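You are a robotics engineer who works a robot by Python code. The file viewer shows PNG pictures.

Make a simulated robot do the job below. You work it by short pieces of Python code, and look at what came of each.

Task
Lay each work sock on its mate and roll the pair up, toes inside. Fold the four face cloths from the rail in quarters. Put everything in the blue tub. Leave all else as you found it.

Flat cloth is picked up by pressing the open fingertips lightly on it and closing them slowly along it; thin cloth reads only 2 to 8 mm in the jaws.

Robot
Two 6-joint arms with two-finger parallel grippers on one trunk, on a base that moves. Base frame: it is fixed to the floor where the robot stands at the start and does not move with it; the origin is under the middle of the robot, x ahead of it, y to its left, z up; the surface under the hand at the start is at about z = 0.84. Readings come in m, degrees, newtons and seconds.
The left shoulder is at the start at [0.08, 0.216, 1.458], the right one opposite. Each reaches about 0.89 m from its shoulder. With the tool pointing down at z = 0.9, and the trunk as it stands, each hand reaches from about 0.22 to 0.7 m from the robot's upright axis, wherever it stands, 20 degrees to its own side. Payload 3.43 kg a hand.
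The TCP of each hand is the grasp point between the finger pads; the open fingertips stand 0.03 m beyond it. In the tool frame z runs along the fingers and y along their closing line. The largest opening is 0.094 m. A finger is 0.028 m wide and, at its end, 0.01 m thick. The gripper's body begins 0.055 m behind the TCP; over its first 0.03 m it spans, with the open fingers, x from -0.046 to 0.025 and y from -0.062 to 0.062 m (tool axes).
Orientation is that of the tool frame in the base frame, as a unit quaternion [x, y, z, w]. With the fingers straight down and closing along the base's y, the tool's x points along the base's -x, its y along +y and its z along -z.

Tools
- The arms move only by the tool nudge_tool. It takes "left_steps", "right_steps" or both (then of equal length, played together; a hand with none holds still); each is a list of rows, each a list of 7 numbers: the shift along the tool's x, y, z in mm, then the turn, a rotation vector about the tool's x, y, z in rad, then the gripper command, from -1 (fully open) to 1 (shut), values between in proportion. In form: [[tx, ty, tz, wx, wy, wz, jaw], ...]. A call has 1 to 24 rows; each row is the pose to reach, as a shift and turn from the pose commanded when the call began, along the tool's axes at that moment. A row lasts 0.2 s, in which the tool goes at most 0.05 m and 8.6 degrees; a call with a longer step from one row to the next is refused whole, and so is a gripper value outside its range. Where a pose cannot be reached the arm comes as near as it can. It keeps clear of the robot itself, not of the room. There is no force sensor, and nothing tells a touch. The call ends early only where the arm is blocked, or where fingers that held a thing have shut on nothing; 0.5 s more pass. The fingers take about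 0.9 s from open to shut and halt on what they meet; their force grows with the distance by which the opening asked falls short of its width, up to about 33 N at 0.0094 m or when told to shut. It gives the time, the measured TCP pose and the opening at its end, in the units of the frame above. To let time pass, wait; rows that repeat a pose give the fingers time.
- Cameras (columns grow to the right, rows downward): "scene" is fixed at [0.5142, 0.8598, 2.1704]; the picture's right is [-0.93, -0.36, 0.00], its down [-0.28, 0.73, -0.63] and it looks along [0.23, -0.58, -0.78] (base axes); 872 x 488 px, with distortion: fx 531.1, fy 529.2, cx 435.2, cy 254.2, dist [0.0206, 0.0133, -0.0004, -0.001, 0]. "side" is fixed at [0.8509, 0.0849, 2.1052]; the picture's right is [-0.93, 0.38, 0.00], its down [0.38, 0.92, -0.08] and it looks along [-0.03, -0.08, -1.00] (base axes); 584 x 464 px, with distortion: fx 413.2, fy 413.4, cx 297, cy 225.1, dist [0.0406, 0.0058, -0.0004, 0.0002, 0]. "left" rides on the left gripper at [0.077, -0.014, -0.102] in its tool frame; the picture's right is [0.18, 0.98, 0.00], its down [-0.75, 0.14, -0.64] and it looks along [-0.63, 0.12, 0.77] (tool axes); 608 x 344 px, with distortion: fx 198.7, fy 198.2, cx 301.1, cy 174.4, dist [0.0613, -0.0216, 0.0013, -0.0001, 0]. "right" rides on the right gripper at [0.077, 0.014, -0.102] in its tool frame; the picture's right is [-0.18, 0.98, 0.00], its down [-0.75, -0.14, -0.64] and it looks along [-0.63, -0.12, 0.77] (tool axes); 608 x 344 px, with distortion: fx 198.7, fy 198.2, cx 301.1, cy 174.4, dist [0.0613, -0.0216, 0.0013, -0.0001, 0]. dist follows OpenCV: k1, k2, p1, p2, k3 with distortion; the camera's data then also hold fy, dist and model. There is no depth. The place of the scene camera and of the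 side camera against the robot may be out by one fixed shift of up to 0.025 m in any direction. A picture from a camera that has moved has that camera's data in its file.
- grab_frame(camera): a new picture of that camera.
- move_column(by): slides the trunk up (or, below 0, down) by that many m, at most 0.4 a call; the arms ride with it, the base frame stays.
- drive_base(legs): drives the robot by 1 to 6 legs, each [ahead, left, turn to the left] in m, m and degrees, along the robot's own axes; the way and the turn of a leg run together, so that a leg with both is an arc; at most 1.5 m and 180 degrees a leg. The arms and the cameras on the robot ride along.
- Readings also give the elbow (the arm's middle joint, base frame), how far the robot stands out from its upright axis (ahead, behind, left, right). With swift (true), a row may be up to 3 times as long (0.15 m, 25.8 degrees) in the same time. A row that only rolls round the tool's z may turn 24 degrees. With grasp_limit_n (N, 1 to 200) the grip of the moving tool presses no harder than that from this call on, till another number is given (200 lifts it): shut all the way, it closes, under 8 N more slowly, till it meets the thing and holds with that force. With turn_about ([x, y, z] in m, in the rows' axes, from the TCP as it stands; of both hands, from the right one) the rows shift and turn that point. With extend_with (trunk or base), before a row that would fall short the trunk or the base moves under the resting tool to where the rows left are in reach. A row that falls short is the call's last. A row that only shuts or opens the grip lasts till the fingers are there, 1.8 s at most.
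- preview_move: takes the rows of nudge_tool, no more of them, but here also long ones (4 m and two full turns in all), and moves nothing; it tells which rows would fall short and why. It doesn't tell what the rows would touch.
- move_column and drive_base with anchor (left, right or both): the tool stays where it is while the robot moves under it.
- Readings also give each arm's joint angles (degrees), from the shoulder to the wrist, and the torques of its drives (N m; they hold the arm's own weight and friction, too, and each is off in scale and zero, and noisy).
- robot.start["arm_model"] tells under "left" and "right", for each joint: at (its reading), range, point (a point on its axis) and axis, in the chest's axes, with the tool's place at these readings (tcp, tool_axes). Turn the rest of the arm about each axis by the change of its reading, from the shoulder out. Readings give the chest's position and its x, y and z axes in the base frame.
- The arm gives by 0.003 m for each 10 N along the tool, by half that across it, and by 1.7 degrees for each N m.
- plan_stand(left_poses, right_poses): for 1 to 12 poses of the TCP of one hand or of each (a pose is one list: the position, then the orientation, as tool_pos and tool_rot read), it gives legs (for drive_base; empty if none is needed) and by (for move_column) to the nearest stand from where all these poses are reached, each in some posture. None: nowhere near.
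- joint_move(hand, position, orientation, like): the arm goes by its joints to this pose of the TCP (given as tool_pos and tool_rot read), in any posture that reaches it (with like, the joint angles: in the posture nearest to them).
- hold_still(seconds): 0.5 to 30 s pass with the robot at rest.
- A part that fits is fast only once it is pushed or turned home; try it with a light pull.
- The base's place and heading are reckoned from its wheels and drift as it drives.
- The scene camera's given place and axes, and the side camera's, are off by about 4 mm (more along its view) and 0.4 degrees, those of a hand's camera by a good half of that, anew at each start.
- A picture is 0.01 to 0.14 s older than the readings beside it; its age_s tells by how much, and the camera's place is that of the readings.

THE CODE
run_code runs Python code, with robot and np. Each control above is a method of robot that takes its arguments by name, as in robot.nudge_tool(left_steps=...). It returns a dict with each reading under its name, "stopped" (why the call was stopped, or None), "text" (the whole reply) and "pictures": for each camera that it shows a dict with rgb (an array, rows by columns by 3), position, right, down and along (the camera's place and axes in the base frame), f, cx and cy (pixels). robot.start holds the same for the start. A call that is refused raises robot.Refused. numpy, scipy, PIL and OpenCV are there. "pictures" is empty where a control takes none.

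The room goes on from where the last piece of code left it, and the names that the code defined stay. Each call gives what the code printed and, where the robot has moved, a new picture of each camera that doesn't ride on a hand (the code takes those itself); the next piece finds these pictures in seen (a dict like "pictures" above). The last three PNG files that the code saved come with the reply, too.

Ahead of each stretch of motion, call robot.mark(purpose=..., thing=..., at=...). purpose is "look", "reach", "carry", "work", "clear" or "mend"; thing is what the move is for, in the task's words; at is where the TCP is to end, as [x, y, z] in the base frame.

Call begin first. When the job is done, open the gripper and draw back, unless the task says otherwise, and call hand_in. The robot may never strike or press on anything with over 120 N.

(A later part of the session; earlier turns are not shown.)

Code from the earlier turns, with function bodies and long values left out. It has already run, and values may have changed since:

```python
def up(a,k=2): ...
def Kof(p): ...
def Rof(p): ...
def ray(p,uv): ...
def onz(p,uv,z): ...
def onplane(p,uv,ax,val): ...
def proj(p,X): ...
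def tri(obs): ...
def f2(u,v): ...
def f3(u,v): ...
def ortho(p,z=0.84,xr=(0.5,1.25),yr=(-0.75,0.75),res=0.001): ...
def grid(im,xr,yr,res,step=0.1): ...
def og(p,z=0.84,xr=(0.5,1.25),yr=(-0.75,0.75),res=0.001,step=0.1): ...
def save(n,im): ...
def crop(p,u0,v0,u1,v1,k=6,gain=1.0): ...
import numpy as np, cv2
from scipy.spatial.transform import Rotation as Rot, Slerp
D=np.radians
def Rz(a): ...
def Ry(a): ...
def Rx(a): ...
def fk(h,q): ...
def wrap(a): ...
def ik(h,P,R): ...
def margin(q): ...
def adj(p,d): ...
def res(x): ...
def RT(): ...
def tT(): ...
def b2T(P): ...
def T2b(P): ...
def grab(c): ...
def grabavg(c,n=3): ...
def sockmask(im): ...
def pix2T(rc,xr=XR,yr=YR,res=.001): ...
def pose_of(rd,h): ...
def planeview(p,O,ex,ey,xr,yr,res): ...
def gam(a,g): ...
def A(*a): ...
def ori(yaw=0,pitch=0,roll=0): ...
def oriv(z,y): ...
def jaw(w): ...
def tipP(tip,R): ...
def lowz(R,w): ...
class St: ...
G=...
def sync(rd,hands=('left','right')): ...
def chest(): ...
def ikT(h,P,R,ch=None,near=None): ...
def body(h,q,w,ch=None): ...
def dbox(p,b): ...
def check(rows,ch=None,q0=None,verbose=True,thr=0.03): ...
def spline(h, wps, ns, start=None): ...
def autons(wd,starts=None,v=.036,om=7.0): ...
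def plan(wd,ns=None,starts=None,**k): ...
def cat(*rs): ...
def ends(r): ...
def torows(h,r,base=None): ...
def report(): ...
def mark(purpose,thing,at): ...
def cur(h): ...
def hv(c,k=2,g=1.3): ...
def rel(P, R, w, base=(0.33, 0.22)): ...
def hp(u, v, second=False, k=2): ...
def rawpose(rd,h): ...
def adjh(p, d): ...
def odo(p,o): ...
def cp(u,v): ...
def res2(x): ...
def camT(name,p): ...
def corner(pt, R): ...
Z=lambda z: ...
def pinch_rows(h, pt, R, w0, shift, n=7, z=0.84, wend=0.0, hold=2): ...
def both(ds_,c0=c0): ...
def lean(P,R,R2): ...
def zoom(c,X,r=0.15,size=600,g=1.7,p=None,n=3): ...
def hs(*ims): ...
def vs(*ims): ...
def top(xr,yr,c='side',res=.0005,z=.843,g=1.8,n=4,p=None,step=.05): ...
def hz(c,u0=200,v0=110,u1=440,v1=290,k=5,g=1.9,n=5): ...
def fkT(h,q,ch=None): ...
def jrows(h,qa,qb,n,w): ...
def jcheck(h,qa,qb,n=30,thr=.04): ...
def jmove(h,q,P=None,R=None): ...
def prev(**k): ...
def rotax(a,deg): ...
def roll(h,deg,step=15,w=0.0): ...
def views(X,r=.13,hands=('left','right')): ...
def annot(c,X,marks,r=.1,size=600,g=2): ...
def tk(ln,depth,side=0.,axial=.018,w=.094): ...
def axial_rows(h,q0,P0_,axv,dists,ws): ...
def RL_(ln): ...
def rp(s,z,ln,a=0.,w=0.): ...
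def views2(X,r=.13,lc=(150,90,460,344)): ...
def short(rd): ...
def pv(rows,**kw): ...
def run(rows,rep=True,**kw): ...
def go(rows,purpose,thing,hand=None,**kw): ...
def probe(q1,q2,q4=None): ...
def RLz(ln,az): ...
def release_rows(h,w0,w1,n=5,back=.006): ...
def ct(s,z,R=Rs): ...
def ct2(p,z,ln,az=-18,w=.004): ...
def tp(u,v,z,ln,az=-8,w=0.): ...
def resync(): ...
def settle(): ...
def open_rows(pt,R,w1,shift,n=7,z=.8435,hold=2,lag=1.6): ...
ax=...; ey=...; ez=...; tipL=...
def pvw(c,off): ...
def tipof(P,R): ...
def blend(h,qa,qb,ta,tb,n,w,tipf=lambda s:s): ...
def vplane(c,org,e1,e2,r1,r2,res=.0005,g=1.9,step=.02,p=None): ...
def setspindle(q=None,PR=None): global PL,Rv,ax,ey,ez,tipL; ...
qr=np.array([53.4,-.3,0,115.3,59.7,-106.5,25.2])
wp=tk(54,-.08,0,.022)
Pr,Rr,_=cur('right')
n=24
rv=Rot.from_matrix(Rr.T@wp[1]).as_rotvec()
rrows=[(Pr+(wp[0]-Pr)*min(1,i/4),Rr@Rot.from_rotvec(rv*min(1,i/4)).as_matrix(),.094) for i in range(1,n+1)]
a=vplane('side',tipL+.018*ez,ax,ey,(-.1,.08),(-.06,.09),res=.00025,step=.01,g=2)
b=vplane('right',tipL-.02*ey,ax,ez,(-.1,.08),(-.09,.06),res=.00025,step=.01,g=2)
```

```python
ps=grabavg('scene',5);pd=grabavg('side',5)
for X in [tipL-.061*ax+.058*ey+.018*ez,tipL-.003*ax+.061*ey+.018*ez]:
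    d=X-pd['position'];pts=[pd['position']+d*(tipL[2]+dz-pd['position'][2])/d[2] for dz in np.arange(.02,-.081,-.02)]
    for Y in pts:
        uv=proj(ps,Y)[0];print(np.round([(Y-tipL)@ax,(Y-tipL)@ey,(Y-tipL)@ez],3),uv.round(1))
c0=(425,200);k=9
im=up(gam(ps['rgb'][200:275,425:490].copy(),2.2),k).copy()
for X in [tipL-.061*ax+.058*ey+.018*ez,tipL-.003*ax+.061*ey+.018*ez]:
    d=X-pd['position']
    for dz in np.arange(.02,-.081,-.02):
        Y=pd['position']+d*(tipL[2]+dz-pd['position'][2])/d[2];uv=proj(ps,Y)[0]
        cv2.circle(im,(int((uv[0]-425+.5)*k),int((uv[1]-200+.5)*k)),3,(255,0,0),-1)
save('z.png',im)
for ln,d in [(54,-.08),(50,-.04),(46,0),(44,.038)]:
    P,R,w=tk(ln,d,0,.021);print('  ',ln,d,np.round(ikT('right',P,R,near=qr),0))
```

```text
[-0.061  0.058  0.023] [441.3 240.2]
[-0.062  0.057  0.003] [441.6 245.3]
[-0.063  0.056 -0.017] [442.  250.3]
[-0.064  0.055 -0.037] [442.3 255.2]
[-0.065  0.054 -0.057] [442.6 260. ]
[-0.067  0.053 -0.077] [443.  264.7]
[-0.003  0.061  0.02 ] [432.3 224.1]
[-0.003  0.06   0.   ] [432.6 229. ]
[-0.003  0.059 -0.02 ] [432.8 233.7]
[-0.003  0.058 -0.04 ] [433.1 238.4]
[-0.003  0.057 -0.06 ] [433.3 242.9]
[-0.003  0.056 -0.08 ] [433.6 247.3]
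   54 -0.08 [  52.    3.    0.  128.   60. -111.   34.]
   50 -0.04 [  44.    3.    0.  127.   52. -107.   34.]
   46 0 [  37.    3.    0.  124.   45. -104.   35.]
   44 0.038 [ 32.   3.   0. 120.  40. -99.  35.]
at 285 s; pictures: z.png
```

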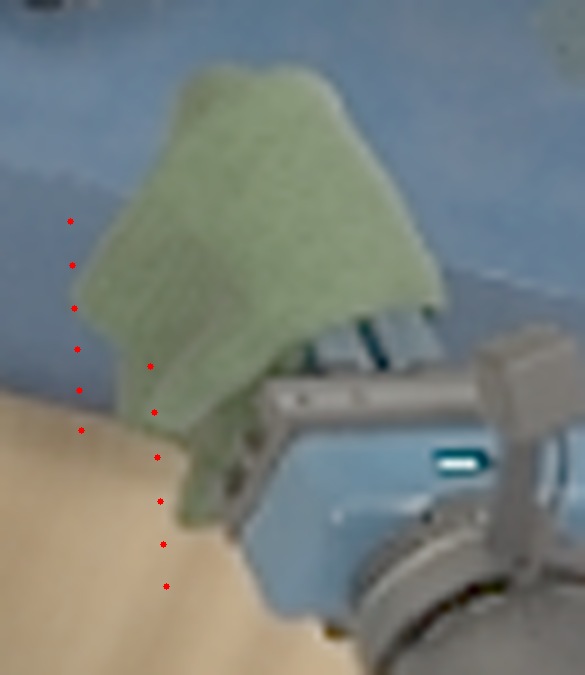

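```python
wps=[tk(50,-.04,-.005,.022),tk(45,0,-.005,.022),tk(40,.036,-.003,.0215)]
rows=plan({'right':wps},ns=[2,2,3])
P,R,_=tk(40,.036,0,.0215)
rows['right']+=[(P,R,.07),(P,R,.045)]
go(rows,'reach','green work socks',grasp_limit_n=200)
views2(tipL-Z(.0),r=.10,lc=(130,60,480,344))
```

```text
rows 9 | close: []
  right min margin 6 at row 0 [49.0, 3.0, 0.0, 127.0, 56.0, -109.0, 33.0] end [31.0, 4.0, 0.0, 120.0, 36.0, -102.0, 36.0] max dq 4
left tip [ 0.8036 -0.0874  1.136 ] err mm [-0.  -0.3 -1. ] deg 0.5 open 0.0093 q [-52.9, 9.6, 0.0, 82.9, -99.9, 0.5, -99.1] tq [1.96, 14.17, 0.61, 7.84, -0.16, -0.85, 0.13]
right tip [ 0.8367 -0.0916  1.1105] err mm [ 0.8 -0.4  0.1] deg 0.3 open 0.0432 q [30.7, 4.6, 0.0, 119.9, 36.6, -102.1, 36.4] tq [-0.04, 11.87, 0.73, 6.76, 0.62, 0.21, 0.1]
t 287.8 chest [0.333 0.219 1.5  ] stopped None
at 290 s; pictures: scene, side, z.png
```

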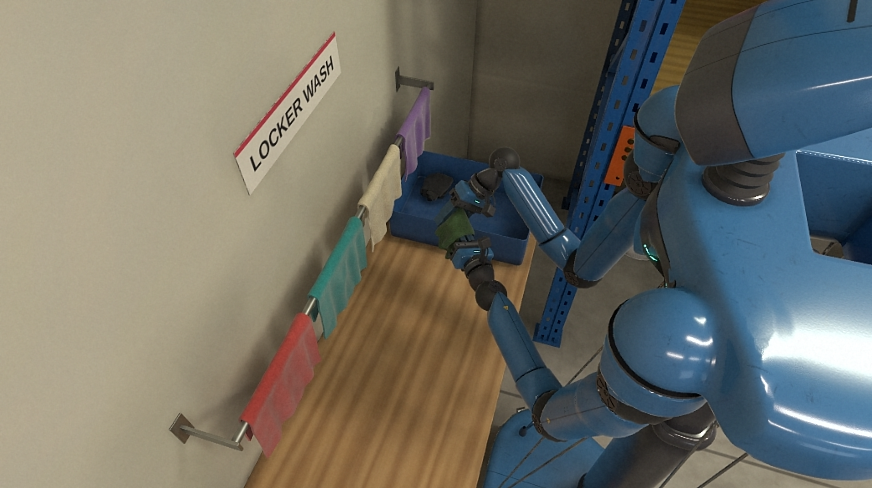

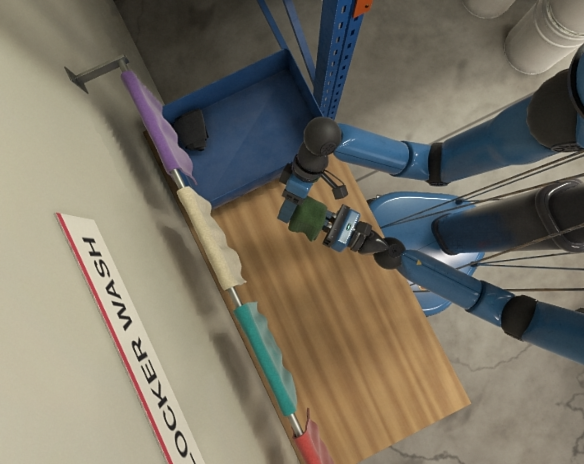

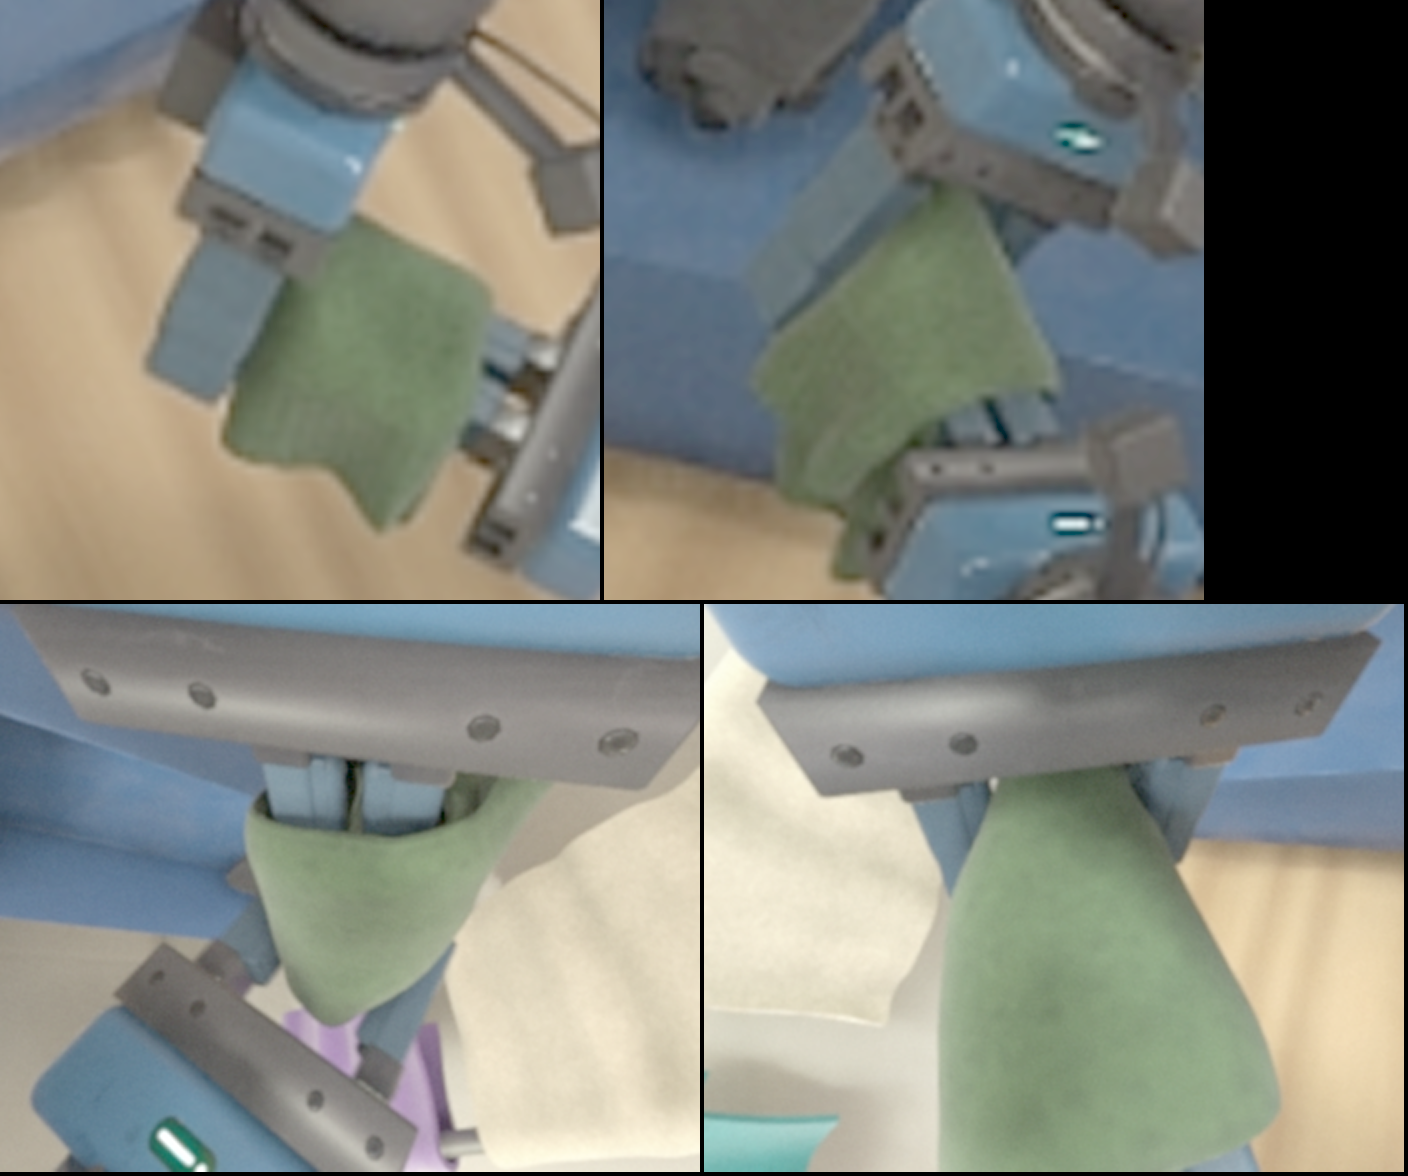

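```python
Pl,Rl,_=cur('left');Pr,Rr,_=cur('right')
rows={'left':[(Pl,Rl,w) for w in (0,.02,.02,.02,.02,.02,.02)],'right':[(Pr,Rr,w) for w in (.032,.032,.028,0,0,0,0)]}
mark('work','green work socks',Pr);run(rows,grasp_limit_n=200)
views2(tipL-Z(.0),r=.10,lc=(130,60,480,344))
```

```text
left tip [ 0.8039 -0.0856  1.1365] err mm [-0.   1.3 -0.6] deg 0.3 open 0.018 q [-53.0, 9.4, 0.0, 83.2, -100.0, -0.2, -99.2] tq [0.17, 14.95, 0.4, 7.78, -0.09, -0.18, 0.25]
right tip [ 0.8363 -0.0926  1.1107] err mm [ 0.5 -1.3  0.4] deg 0.4 open 0.0145 q [30.8, 4.7, 0.0, 120.0, 36.3, -102.4, 36.4] tq [-1.96, 10.71, 0.31, 7.48, 1.86, -0.25, 0.01]
t 293.6 chest [0.334 0.219 1.5  ] stopped None
at 295 s; pictures: scene, side, z.png
```

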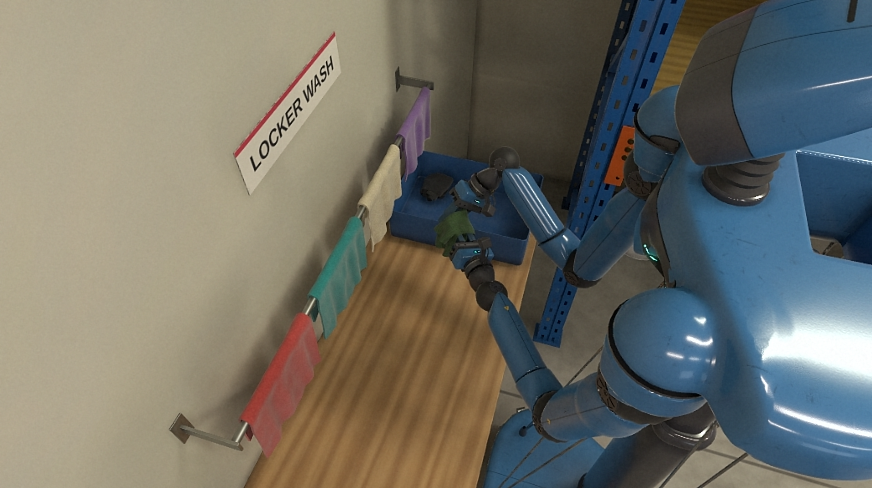

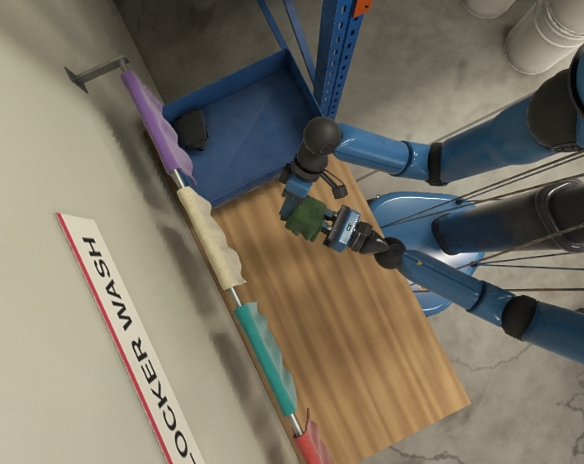

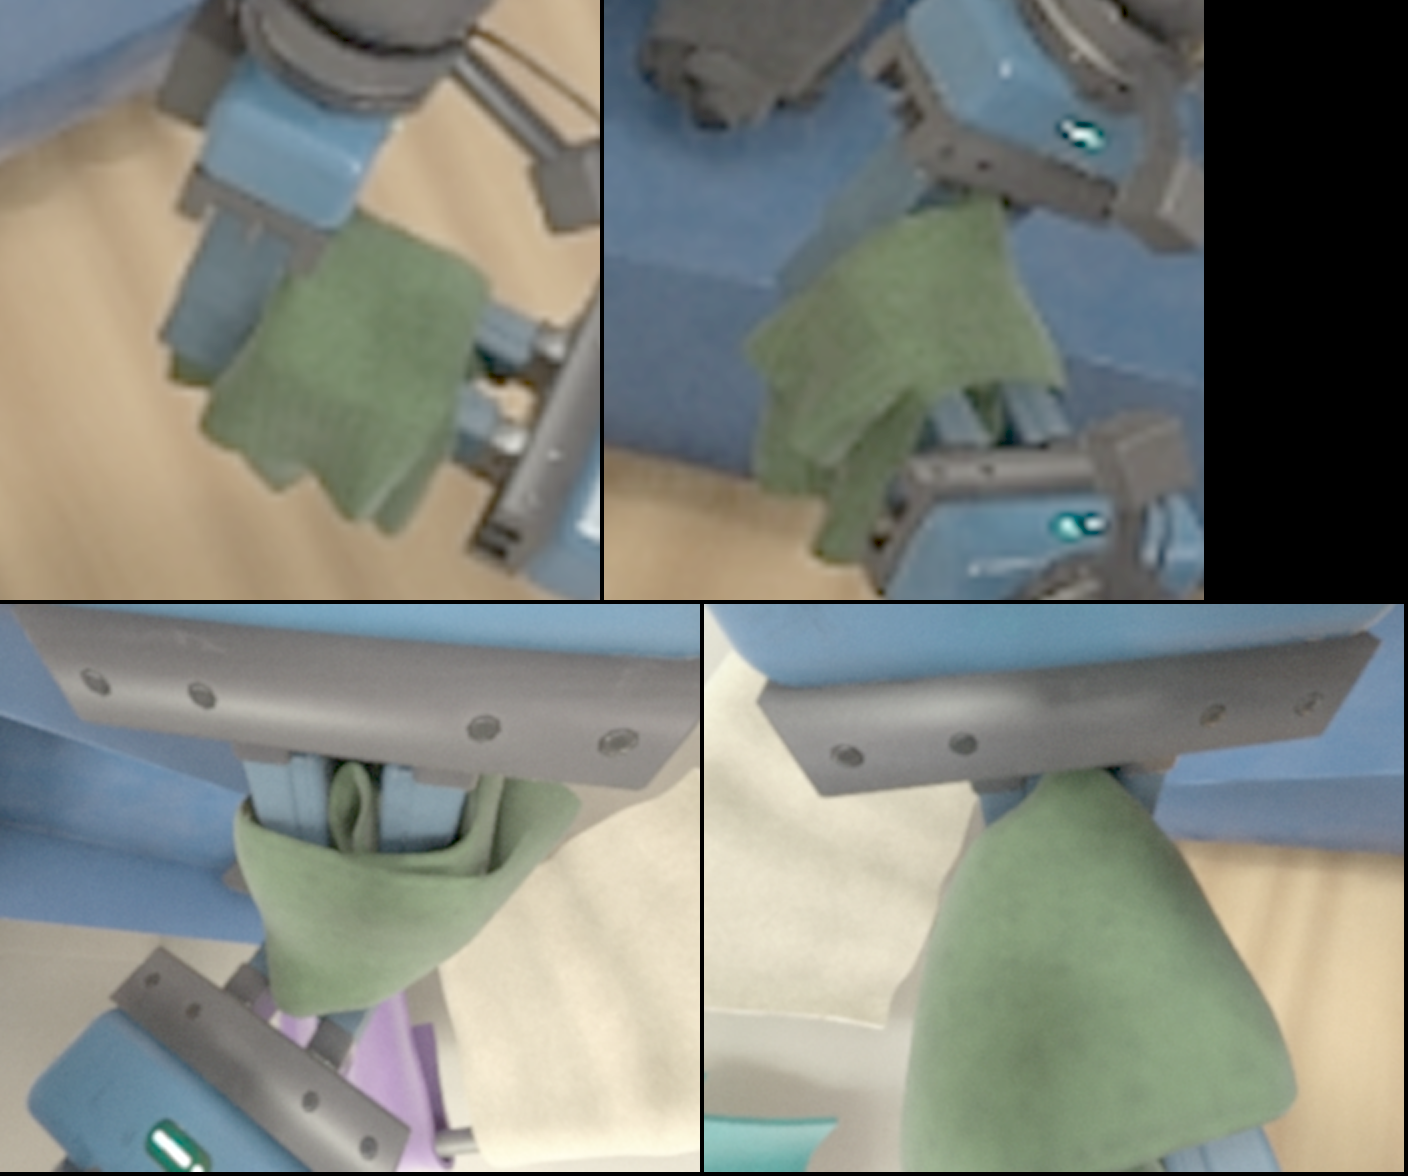

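```python
ql=np.array([-53.0,9.6,0,83.0,-100,0,-99.2]);P0=fkT('left',ql)[0];print(P0-cur('left')[0])
a0=hz('left',230,90,400,260,4,2.0,3)
rl,ql2=axial_rows('left',ql,P0,-ax,[.005,.010,.015],[.022]*3);print(ql2)
mark('clear','green work socks',rl[-1][0]);run({'left':rl})
save('a.png',hs(a0,hz('left',230,90,400,260,4,2.0,3)))
views2(tipL-Z(.0),r=.10,lc=(130,60,480,344))
```

```text
[ 0.     -0.     -0.0001]
[ -53.0001    7.1556    0.       85.7892 -100.        0.      -99.2   ]
left tip [ 0.7957 -0.0761  1.1361] err mm [ 1.  -1.  -0.3] deg 0.3 open 0.021 q [-52.9, 7.4, 0.0, 85.5, -100.4, 0.4, -98.9] tq [1.01, 12.33, 0.42, 7.75, -0.04, -0.49, 0.17]
right tip [ 0.8354 -0.0901  1.1107] err mm [-0.3  1.1  0.4] deg 0.5 open 0.0139 q [30.6, 4.4, 0.0, 120.2, 36.5, -102.4, 36.4] tq [1.24, 12.69, 0.98, 6.51, 0.16, 1.24, -0.01]
t 295.7 chest [0.333 0.219 1.5  ] stopped None
at 296 s; pictures: scene, side, a.png, z.png
```

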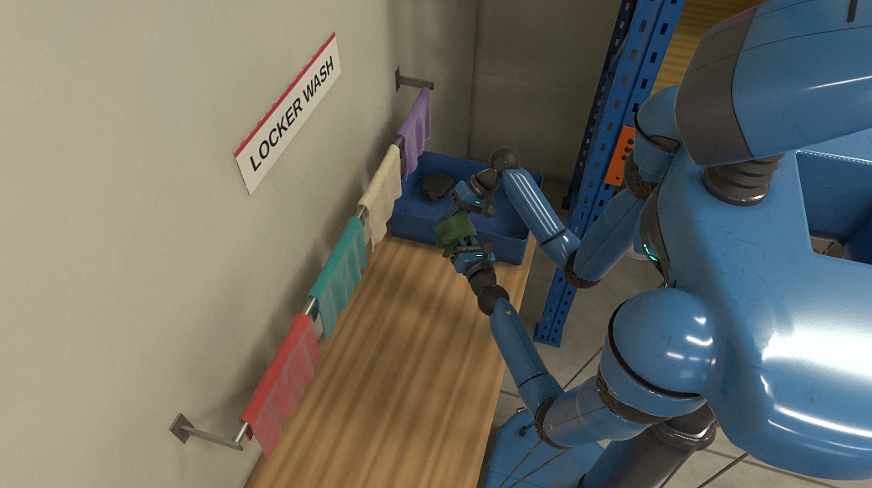

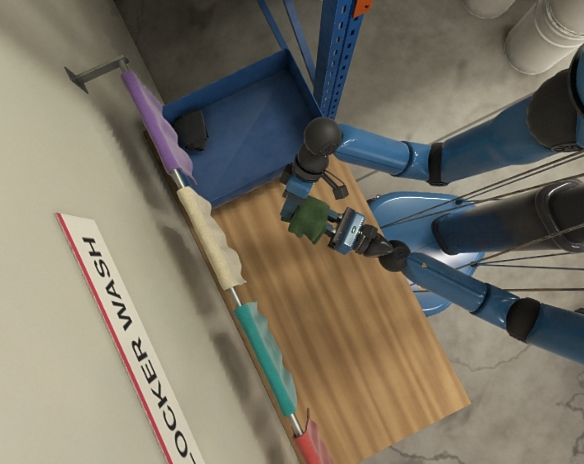

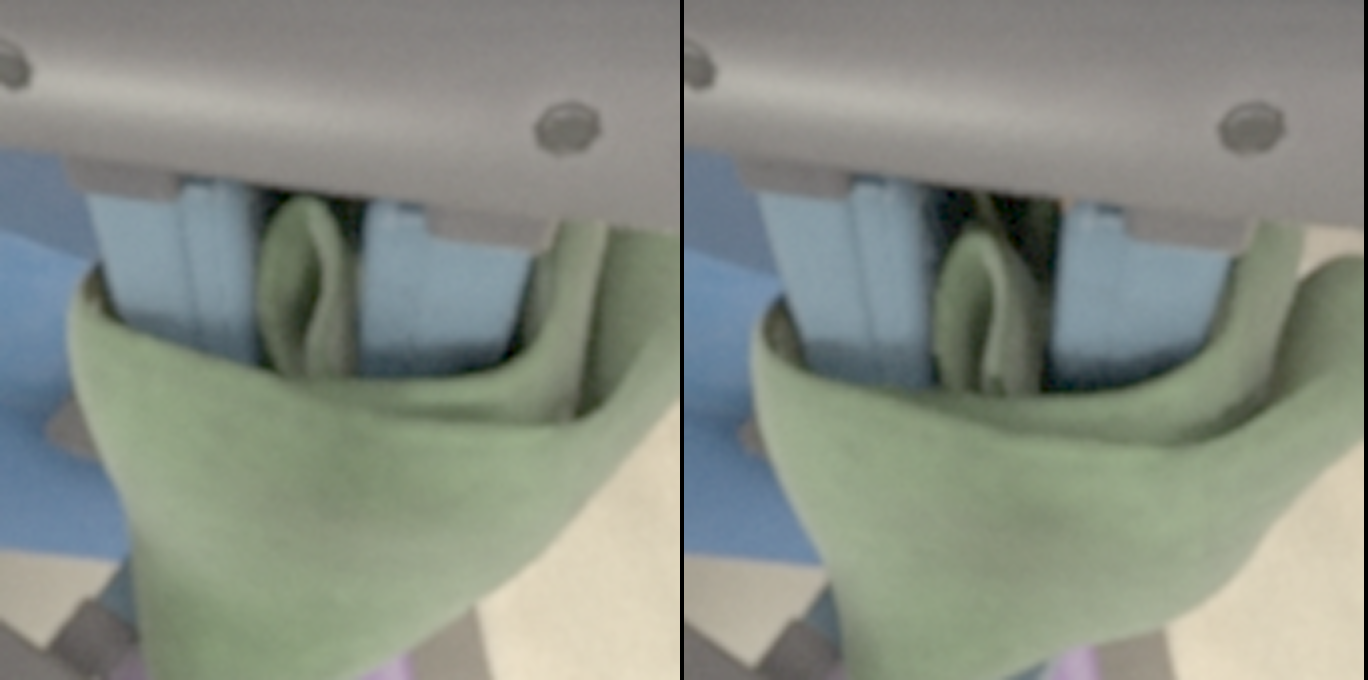

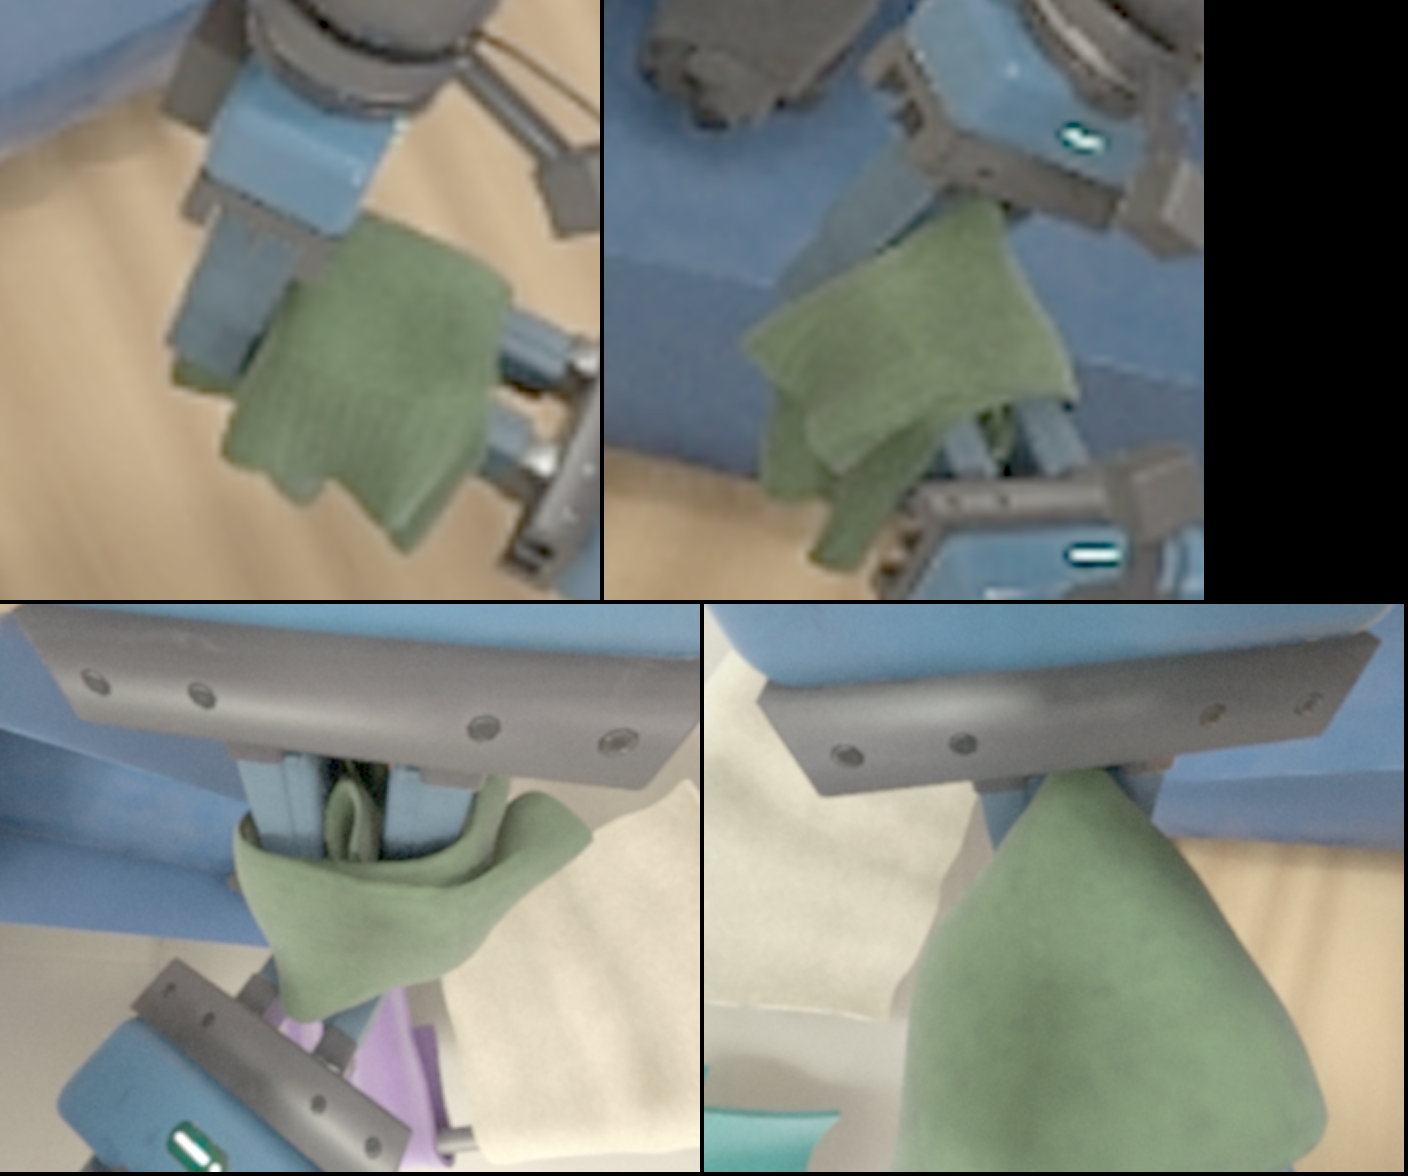

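```python
a0=hz('left',230,90,400,260,4,2.0,3)
rl,ql2=axial_rows('left',ql2,P0,-ax,[.015,.016,.019,.0235,.028],[.016]*5)
mark('clear','green work socks',rl[-1][0]);run({'left':rl})
save('a.png',hs(a0,hz('left',230,90,400,260,4,2.0,3)))
views2(tipL-Z(.0),r=.10,lc=(130,60,480,344))
```

```text
left tip [ 0.7874 -0.0648  1.1357] err mm [ 0.3 -0.2 -0.4] deg 0.1 open 0.0161 q [-53.1, 5.1, 0.0, 88.0, -102.0, -0.2, -97.3] tq [1.24, 10.91, 0.4, 7.56, 0.06, -0.34, 0.12]
right tip [ 0.8359 -0.0912  1.1105] err mm [ 0.1 -0.   0.1] deg 0.4 open 0.0138 q [30.7, 4.5, 0.0, 120.1, 36.5, -102.2, 36.3] tq [-0.01, 11.92, 0.69, 7.45, 0.73, 0.64, 0.05]
t 297.9 chest [0.333 0.219 1.5  ] stopped None
at 298 s; pictures: scene, side, a.png, z.png
```

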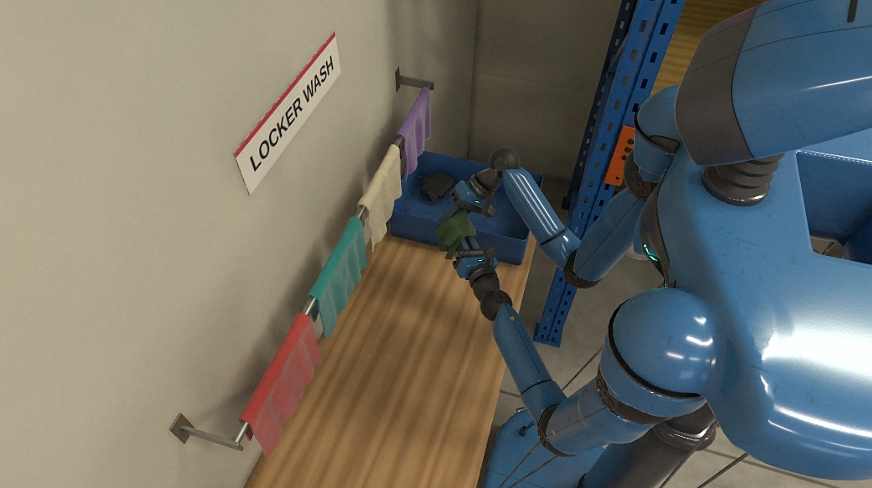

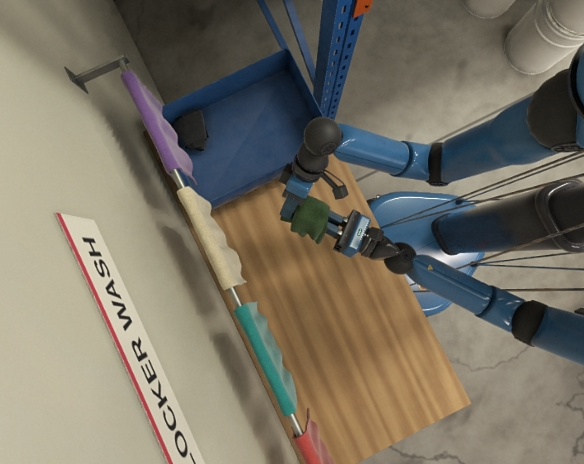

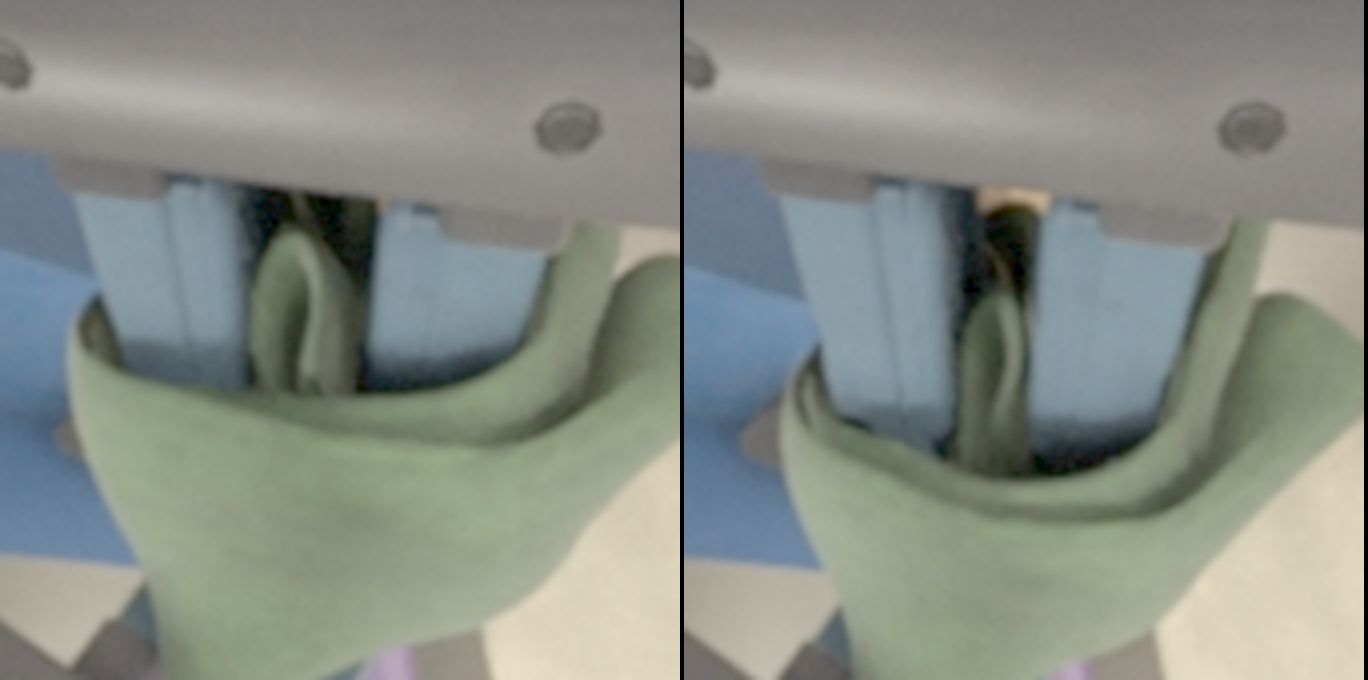

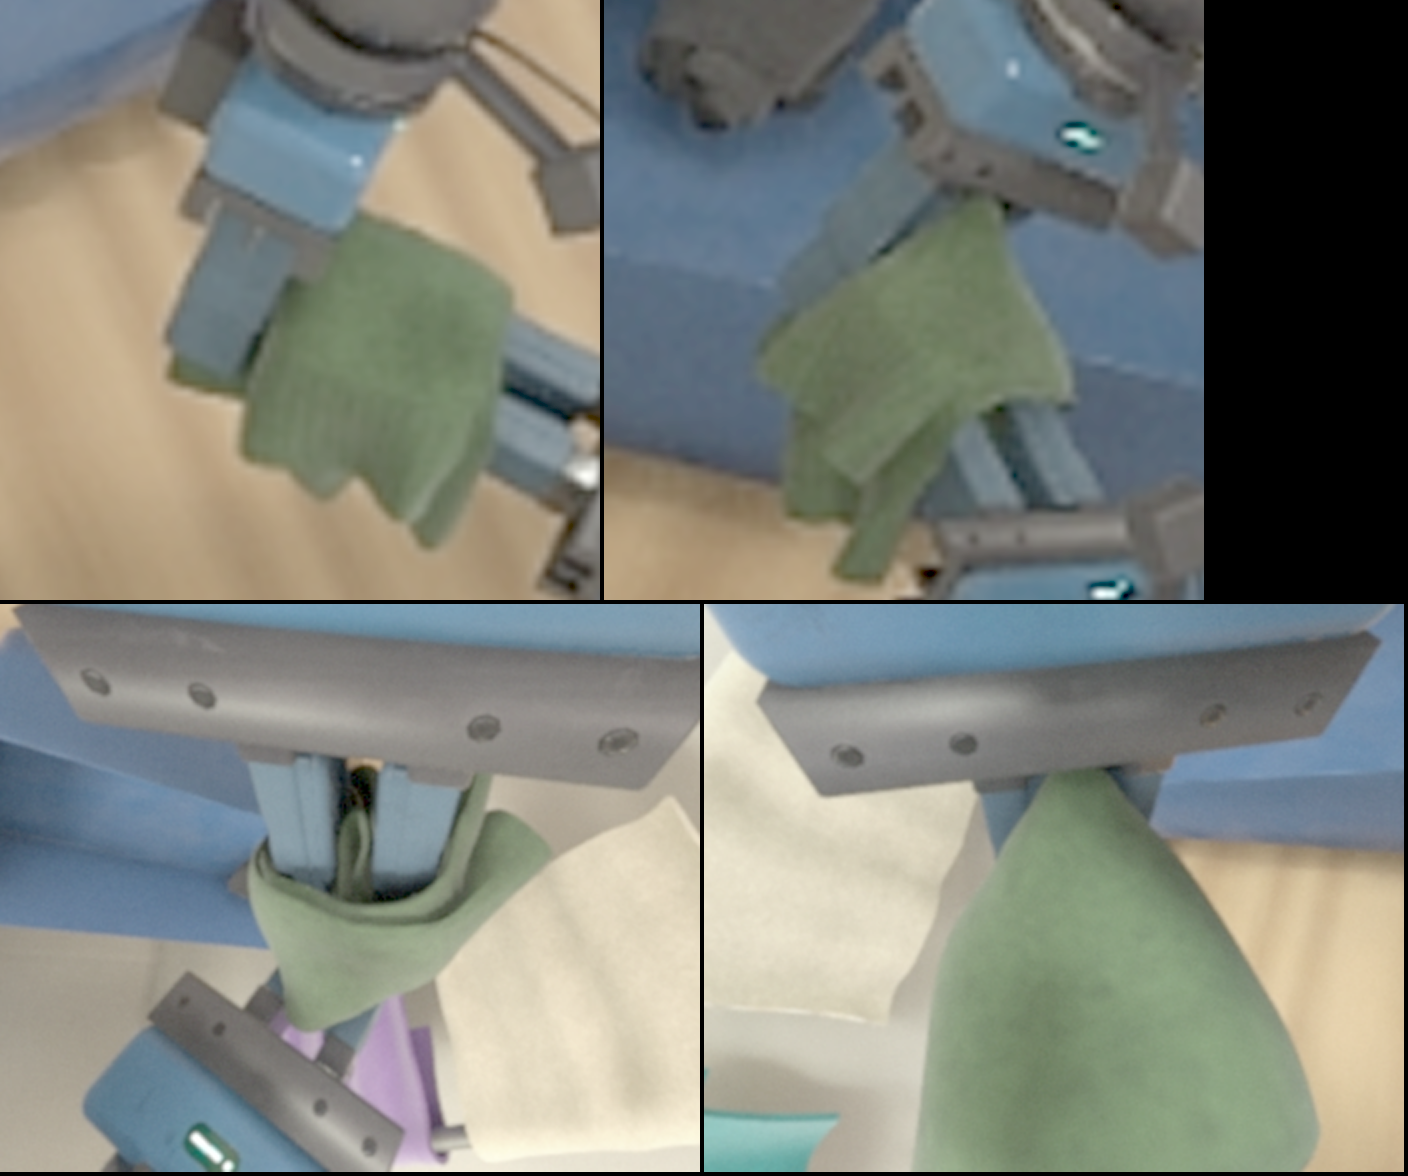

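```python
a0=hz('left',230,90,400,260,4,2.0,3)
rl,ql2=axial_rows('left',ql2,P0,-ax,[.033,.040,.047,.053],[.016]*4)
mark('clear','green work socks',rl[-1][0]);run({'left':rl})
save('a.png',hs(a0,hz('left',230,90,400,260,4,2.0,3)))
views2(tipL-Z(.0),r=.10,lc=(130,60,480,344))
```

```text
left tip [ 0.7721 -0.0441  1.1341] err mm [ 0.   0.5 -0.9] deg 0.1 open 0.0161 q [-53.0, 1.1, 0.0, 92.4, -101.9, 0.1, -97.3] tq [0.82, 10.36, 0.66, 7.45, -0.05, -0.38, 0.16]
right tip [ 0.8359 -0.0911  1.1105] err mm [0.1 0.1 0.1] deg 0.4 open 0.0138 q [30.7, 4.5, 0.0, 120.1, 36.5, -102.2, 36.3] tq [-0.46, 12.32, 1.17, 7.58, 0.85, 0.55, 0.05]
t 299.5 chest [0.333 0.219 1.5  ] stopped None
at 300 s; pictures: scene, side, a.png, z.png
```

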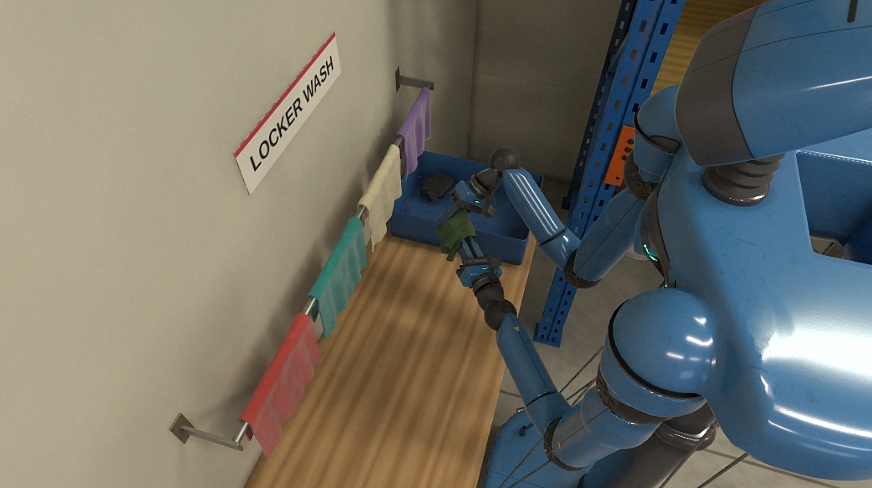

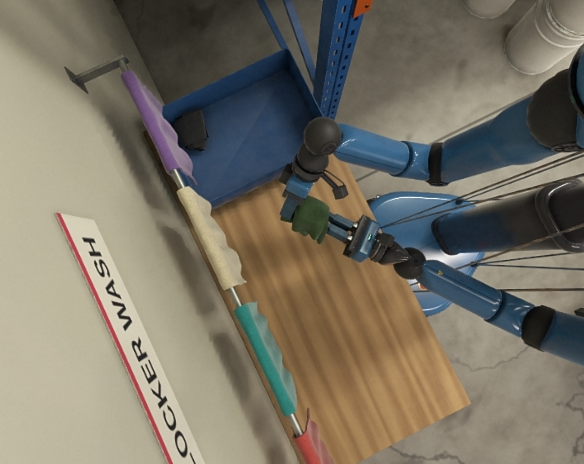

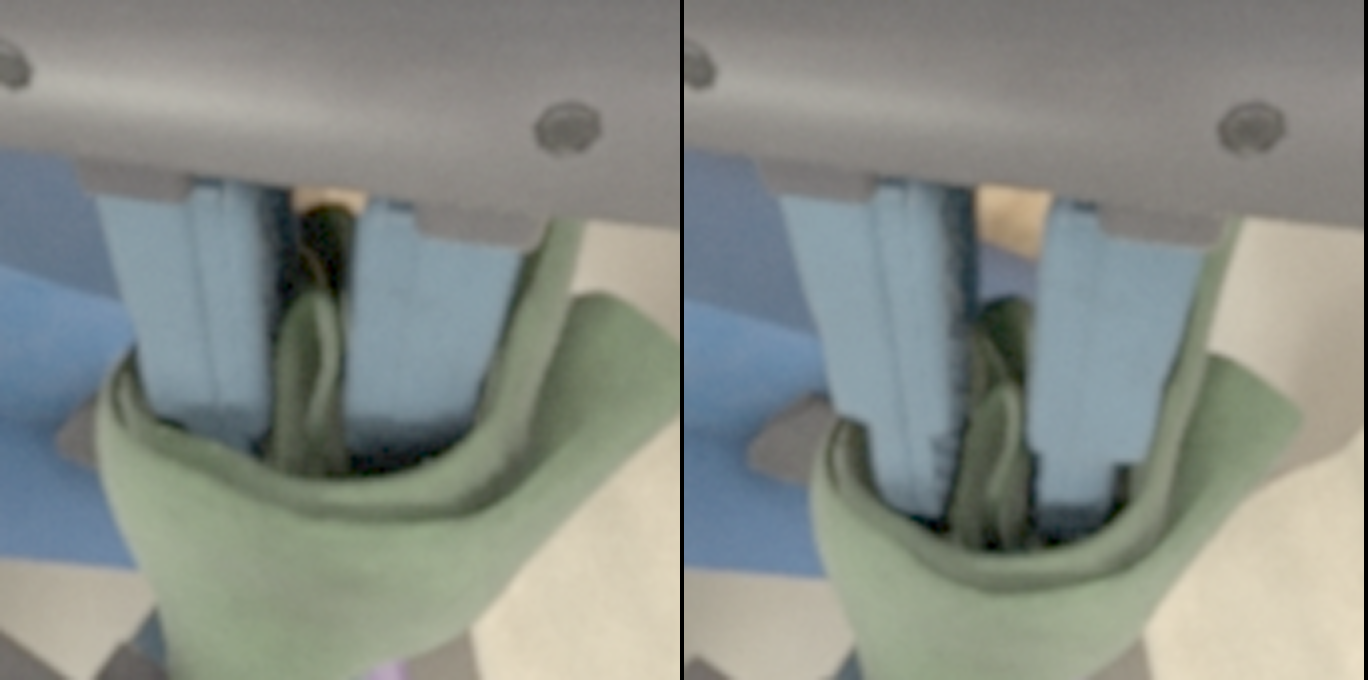

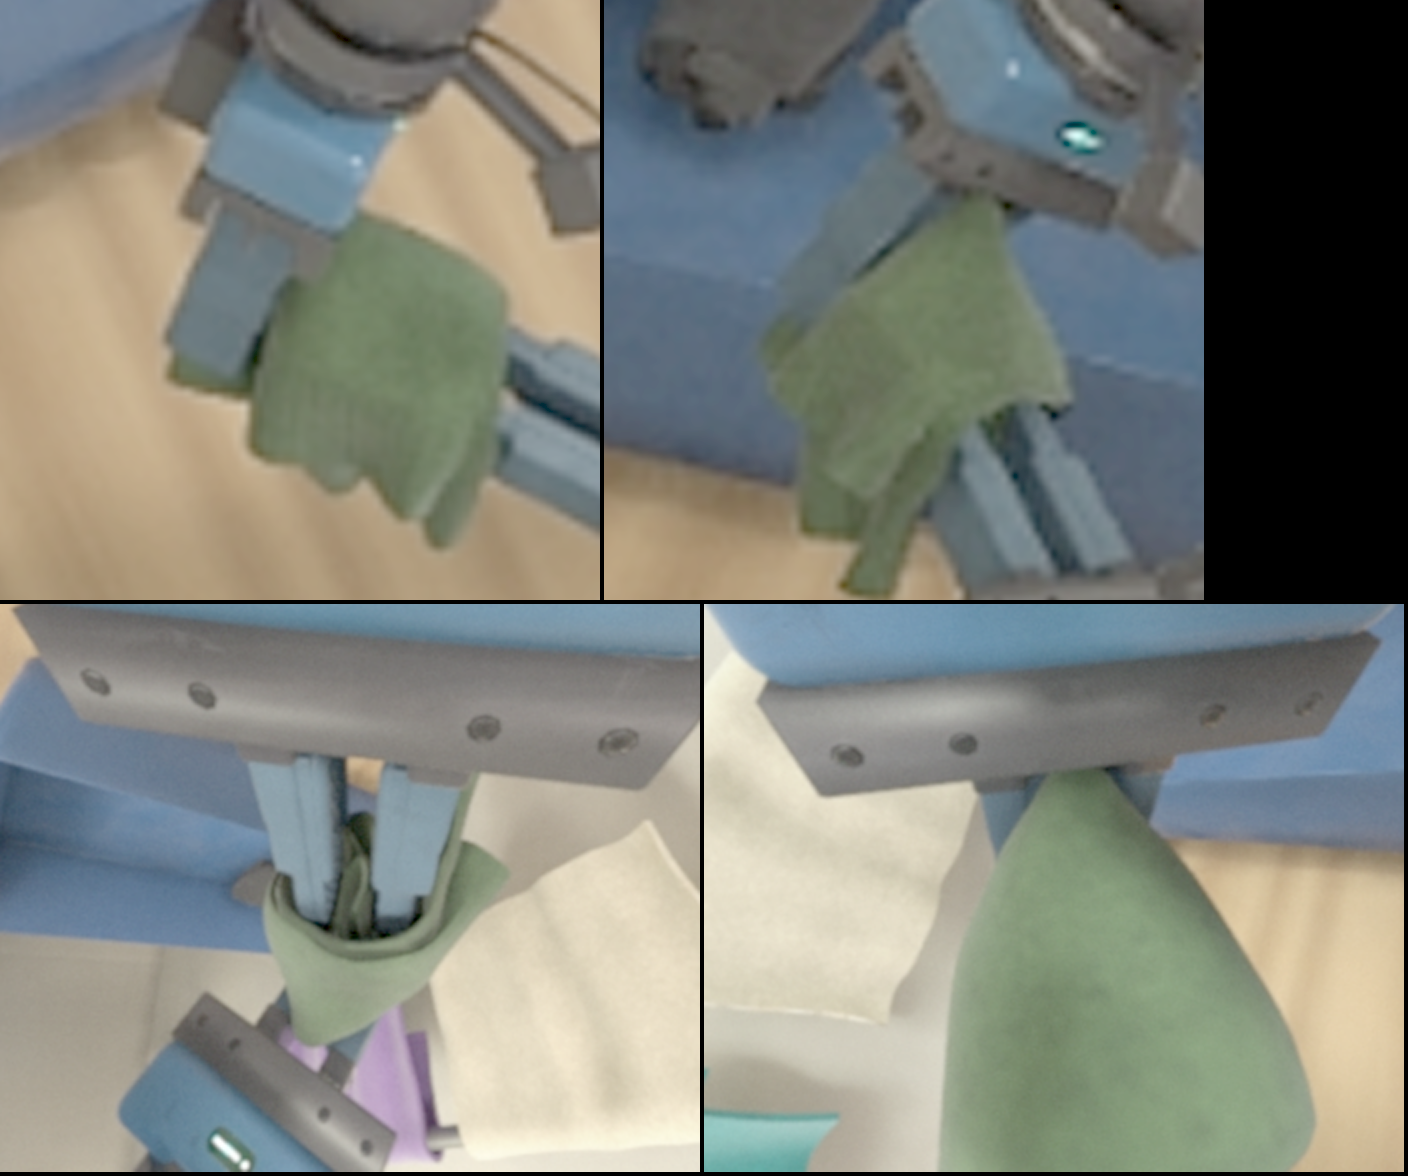

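```python
rl,ql2=axial_rows('left',ql2,P0,-ax,[.060,.069,.080,.092,.10],[.016]*5);print(ql2)
if pv({'left':rl}):
    mark('clear','green work socks',rl[-1][0]);run({'left':rl})
    save('a.png',hz('left',230,130,400,300,5,2.0,5))
    views2(tipL-Z(.0),r=.10,lc=(130,60,480,344))
```

```text
[ -52.9993   -6.2945    0.       99.8406 -100.        0.      -99.2   ]
left tip [ 0.744  -0.0068  1.1324] err mm [ 0.1  0.2 -0.6] deg 0.1 open 0.0161 q [-53.0, -6.3, 0.0, 99.9, -102.1, 0.1, -97.2] tq [0.63, 8.62, 0.53, 7.61, -0.03, -0.51, 0.05]
right tip [ 0.8359 -0.0912  1.1105] err mm [ 0.1 -0.   0.1] deg 0.4 open 0.0138 q [30.7, 4.5, 0.0, 120.1, 36.5, -102.2, 36.2] tq [0.23, 11.94, 0.82, 7.27, 0.91, 0.55, 0.08]
t 301.2 chest [0.333 0.219 1.5  ] stopped None
at 302 s; pictures: scene, side, a.png, z.png
```

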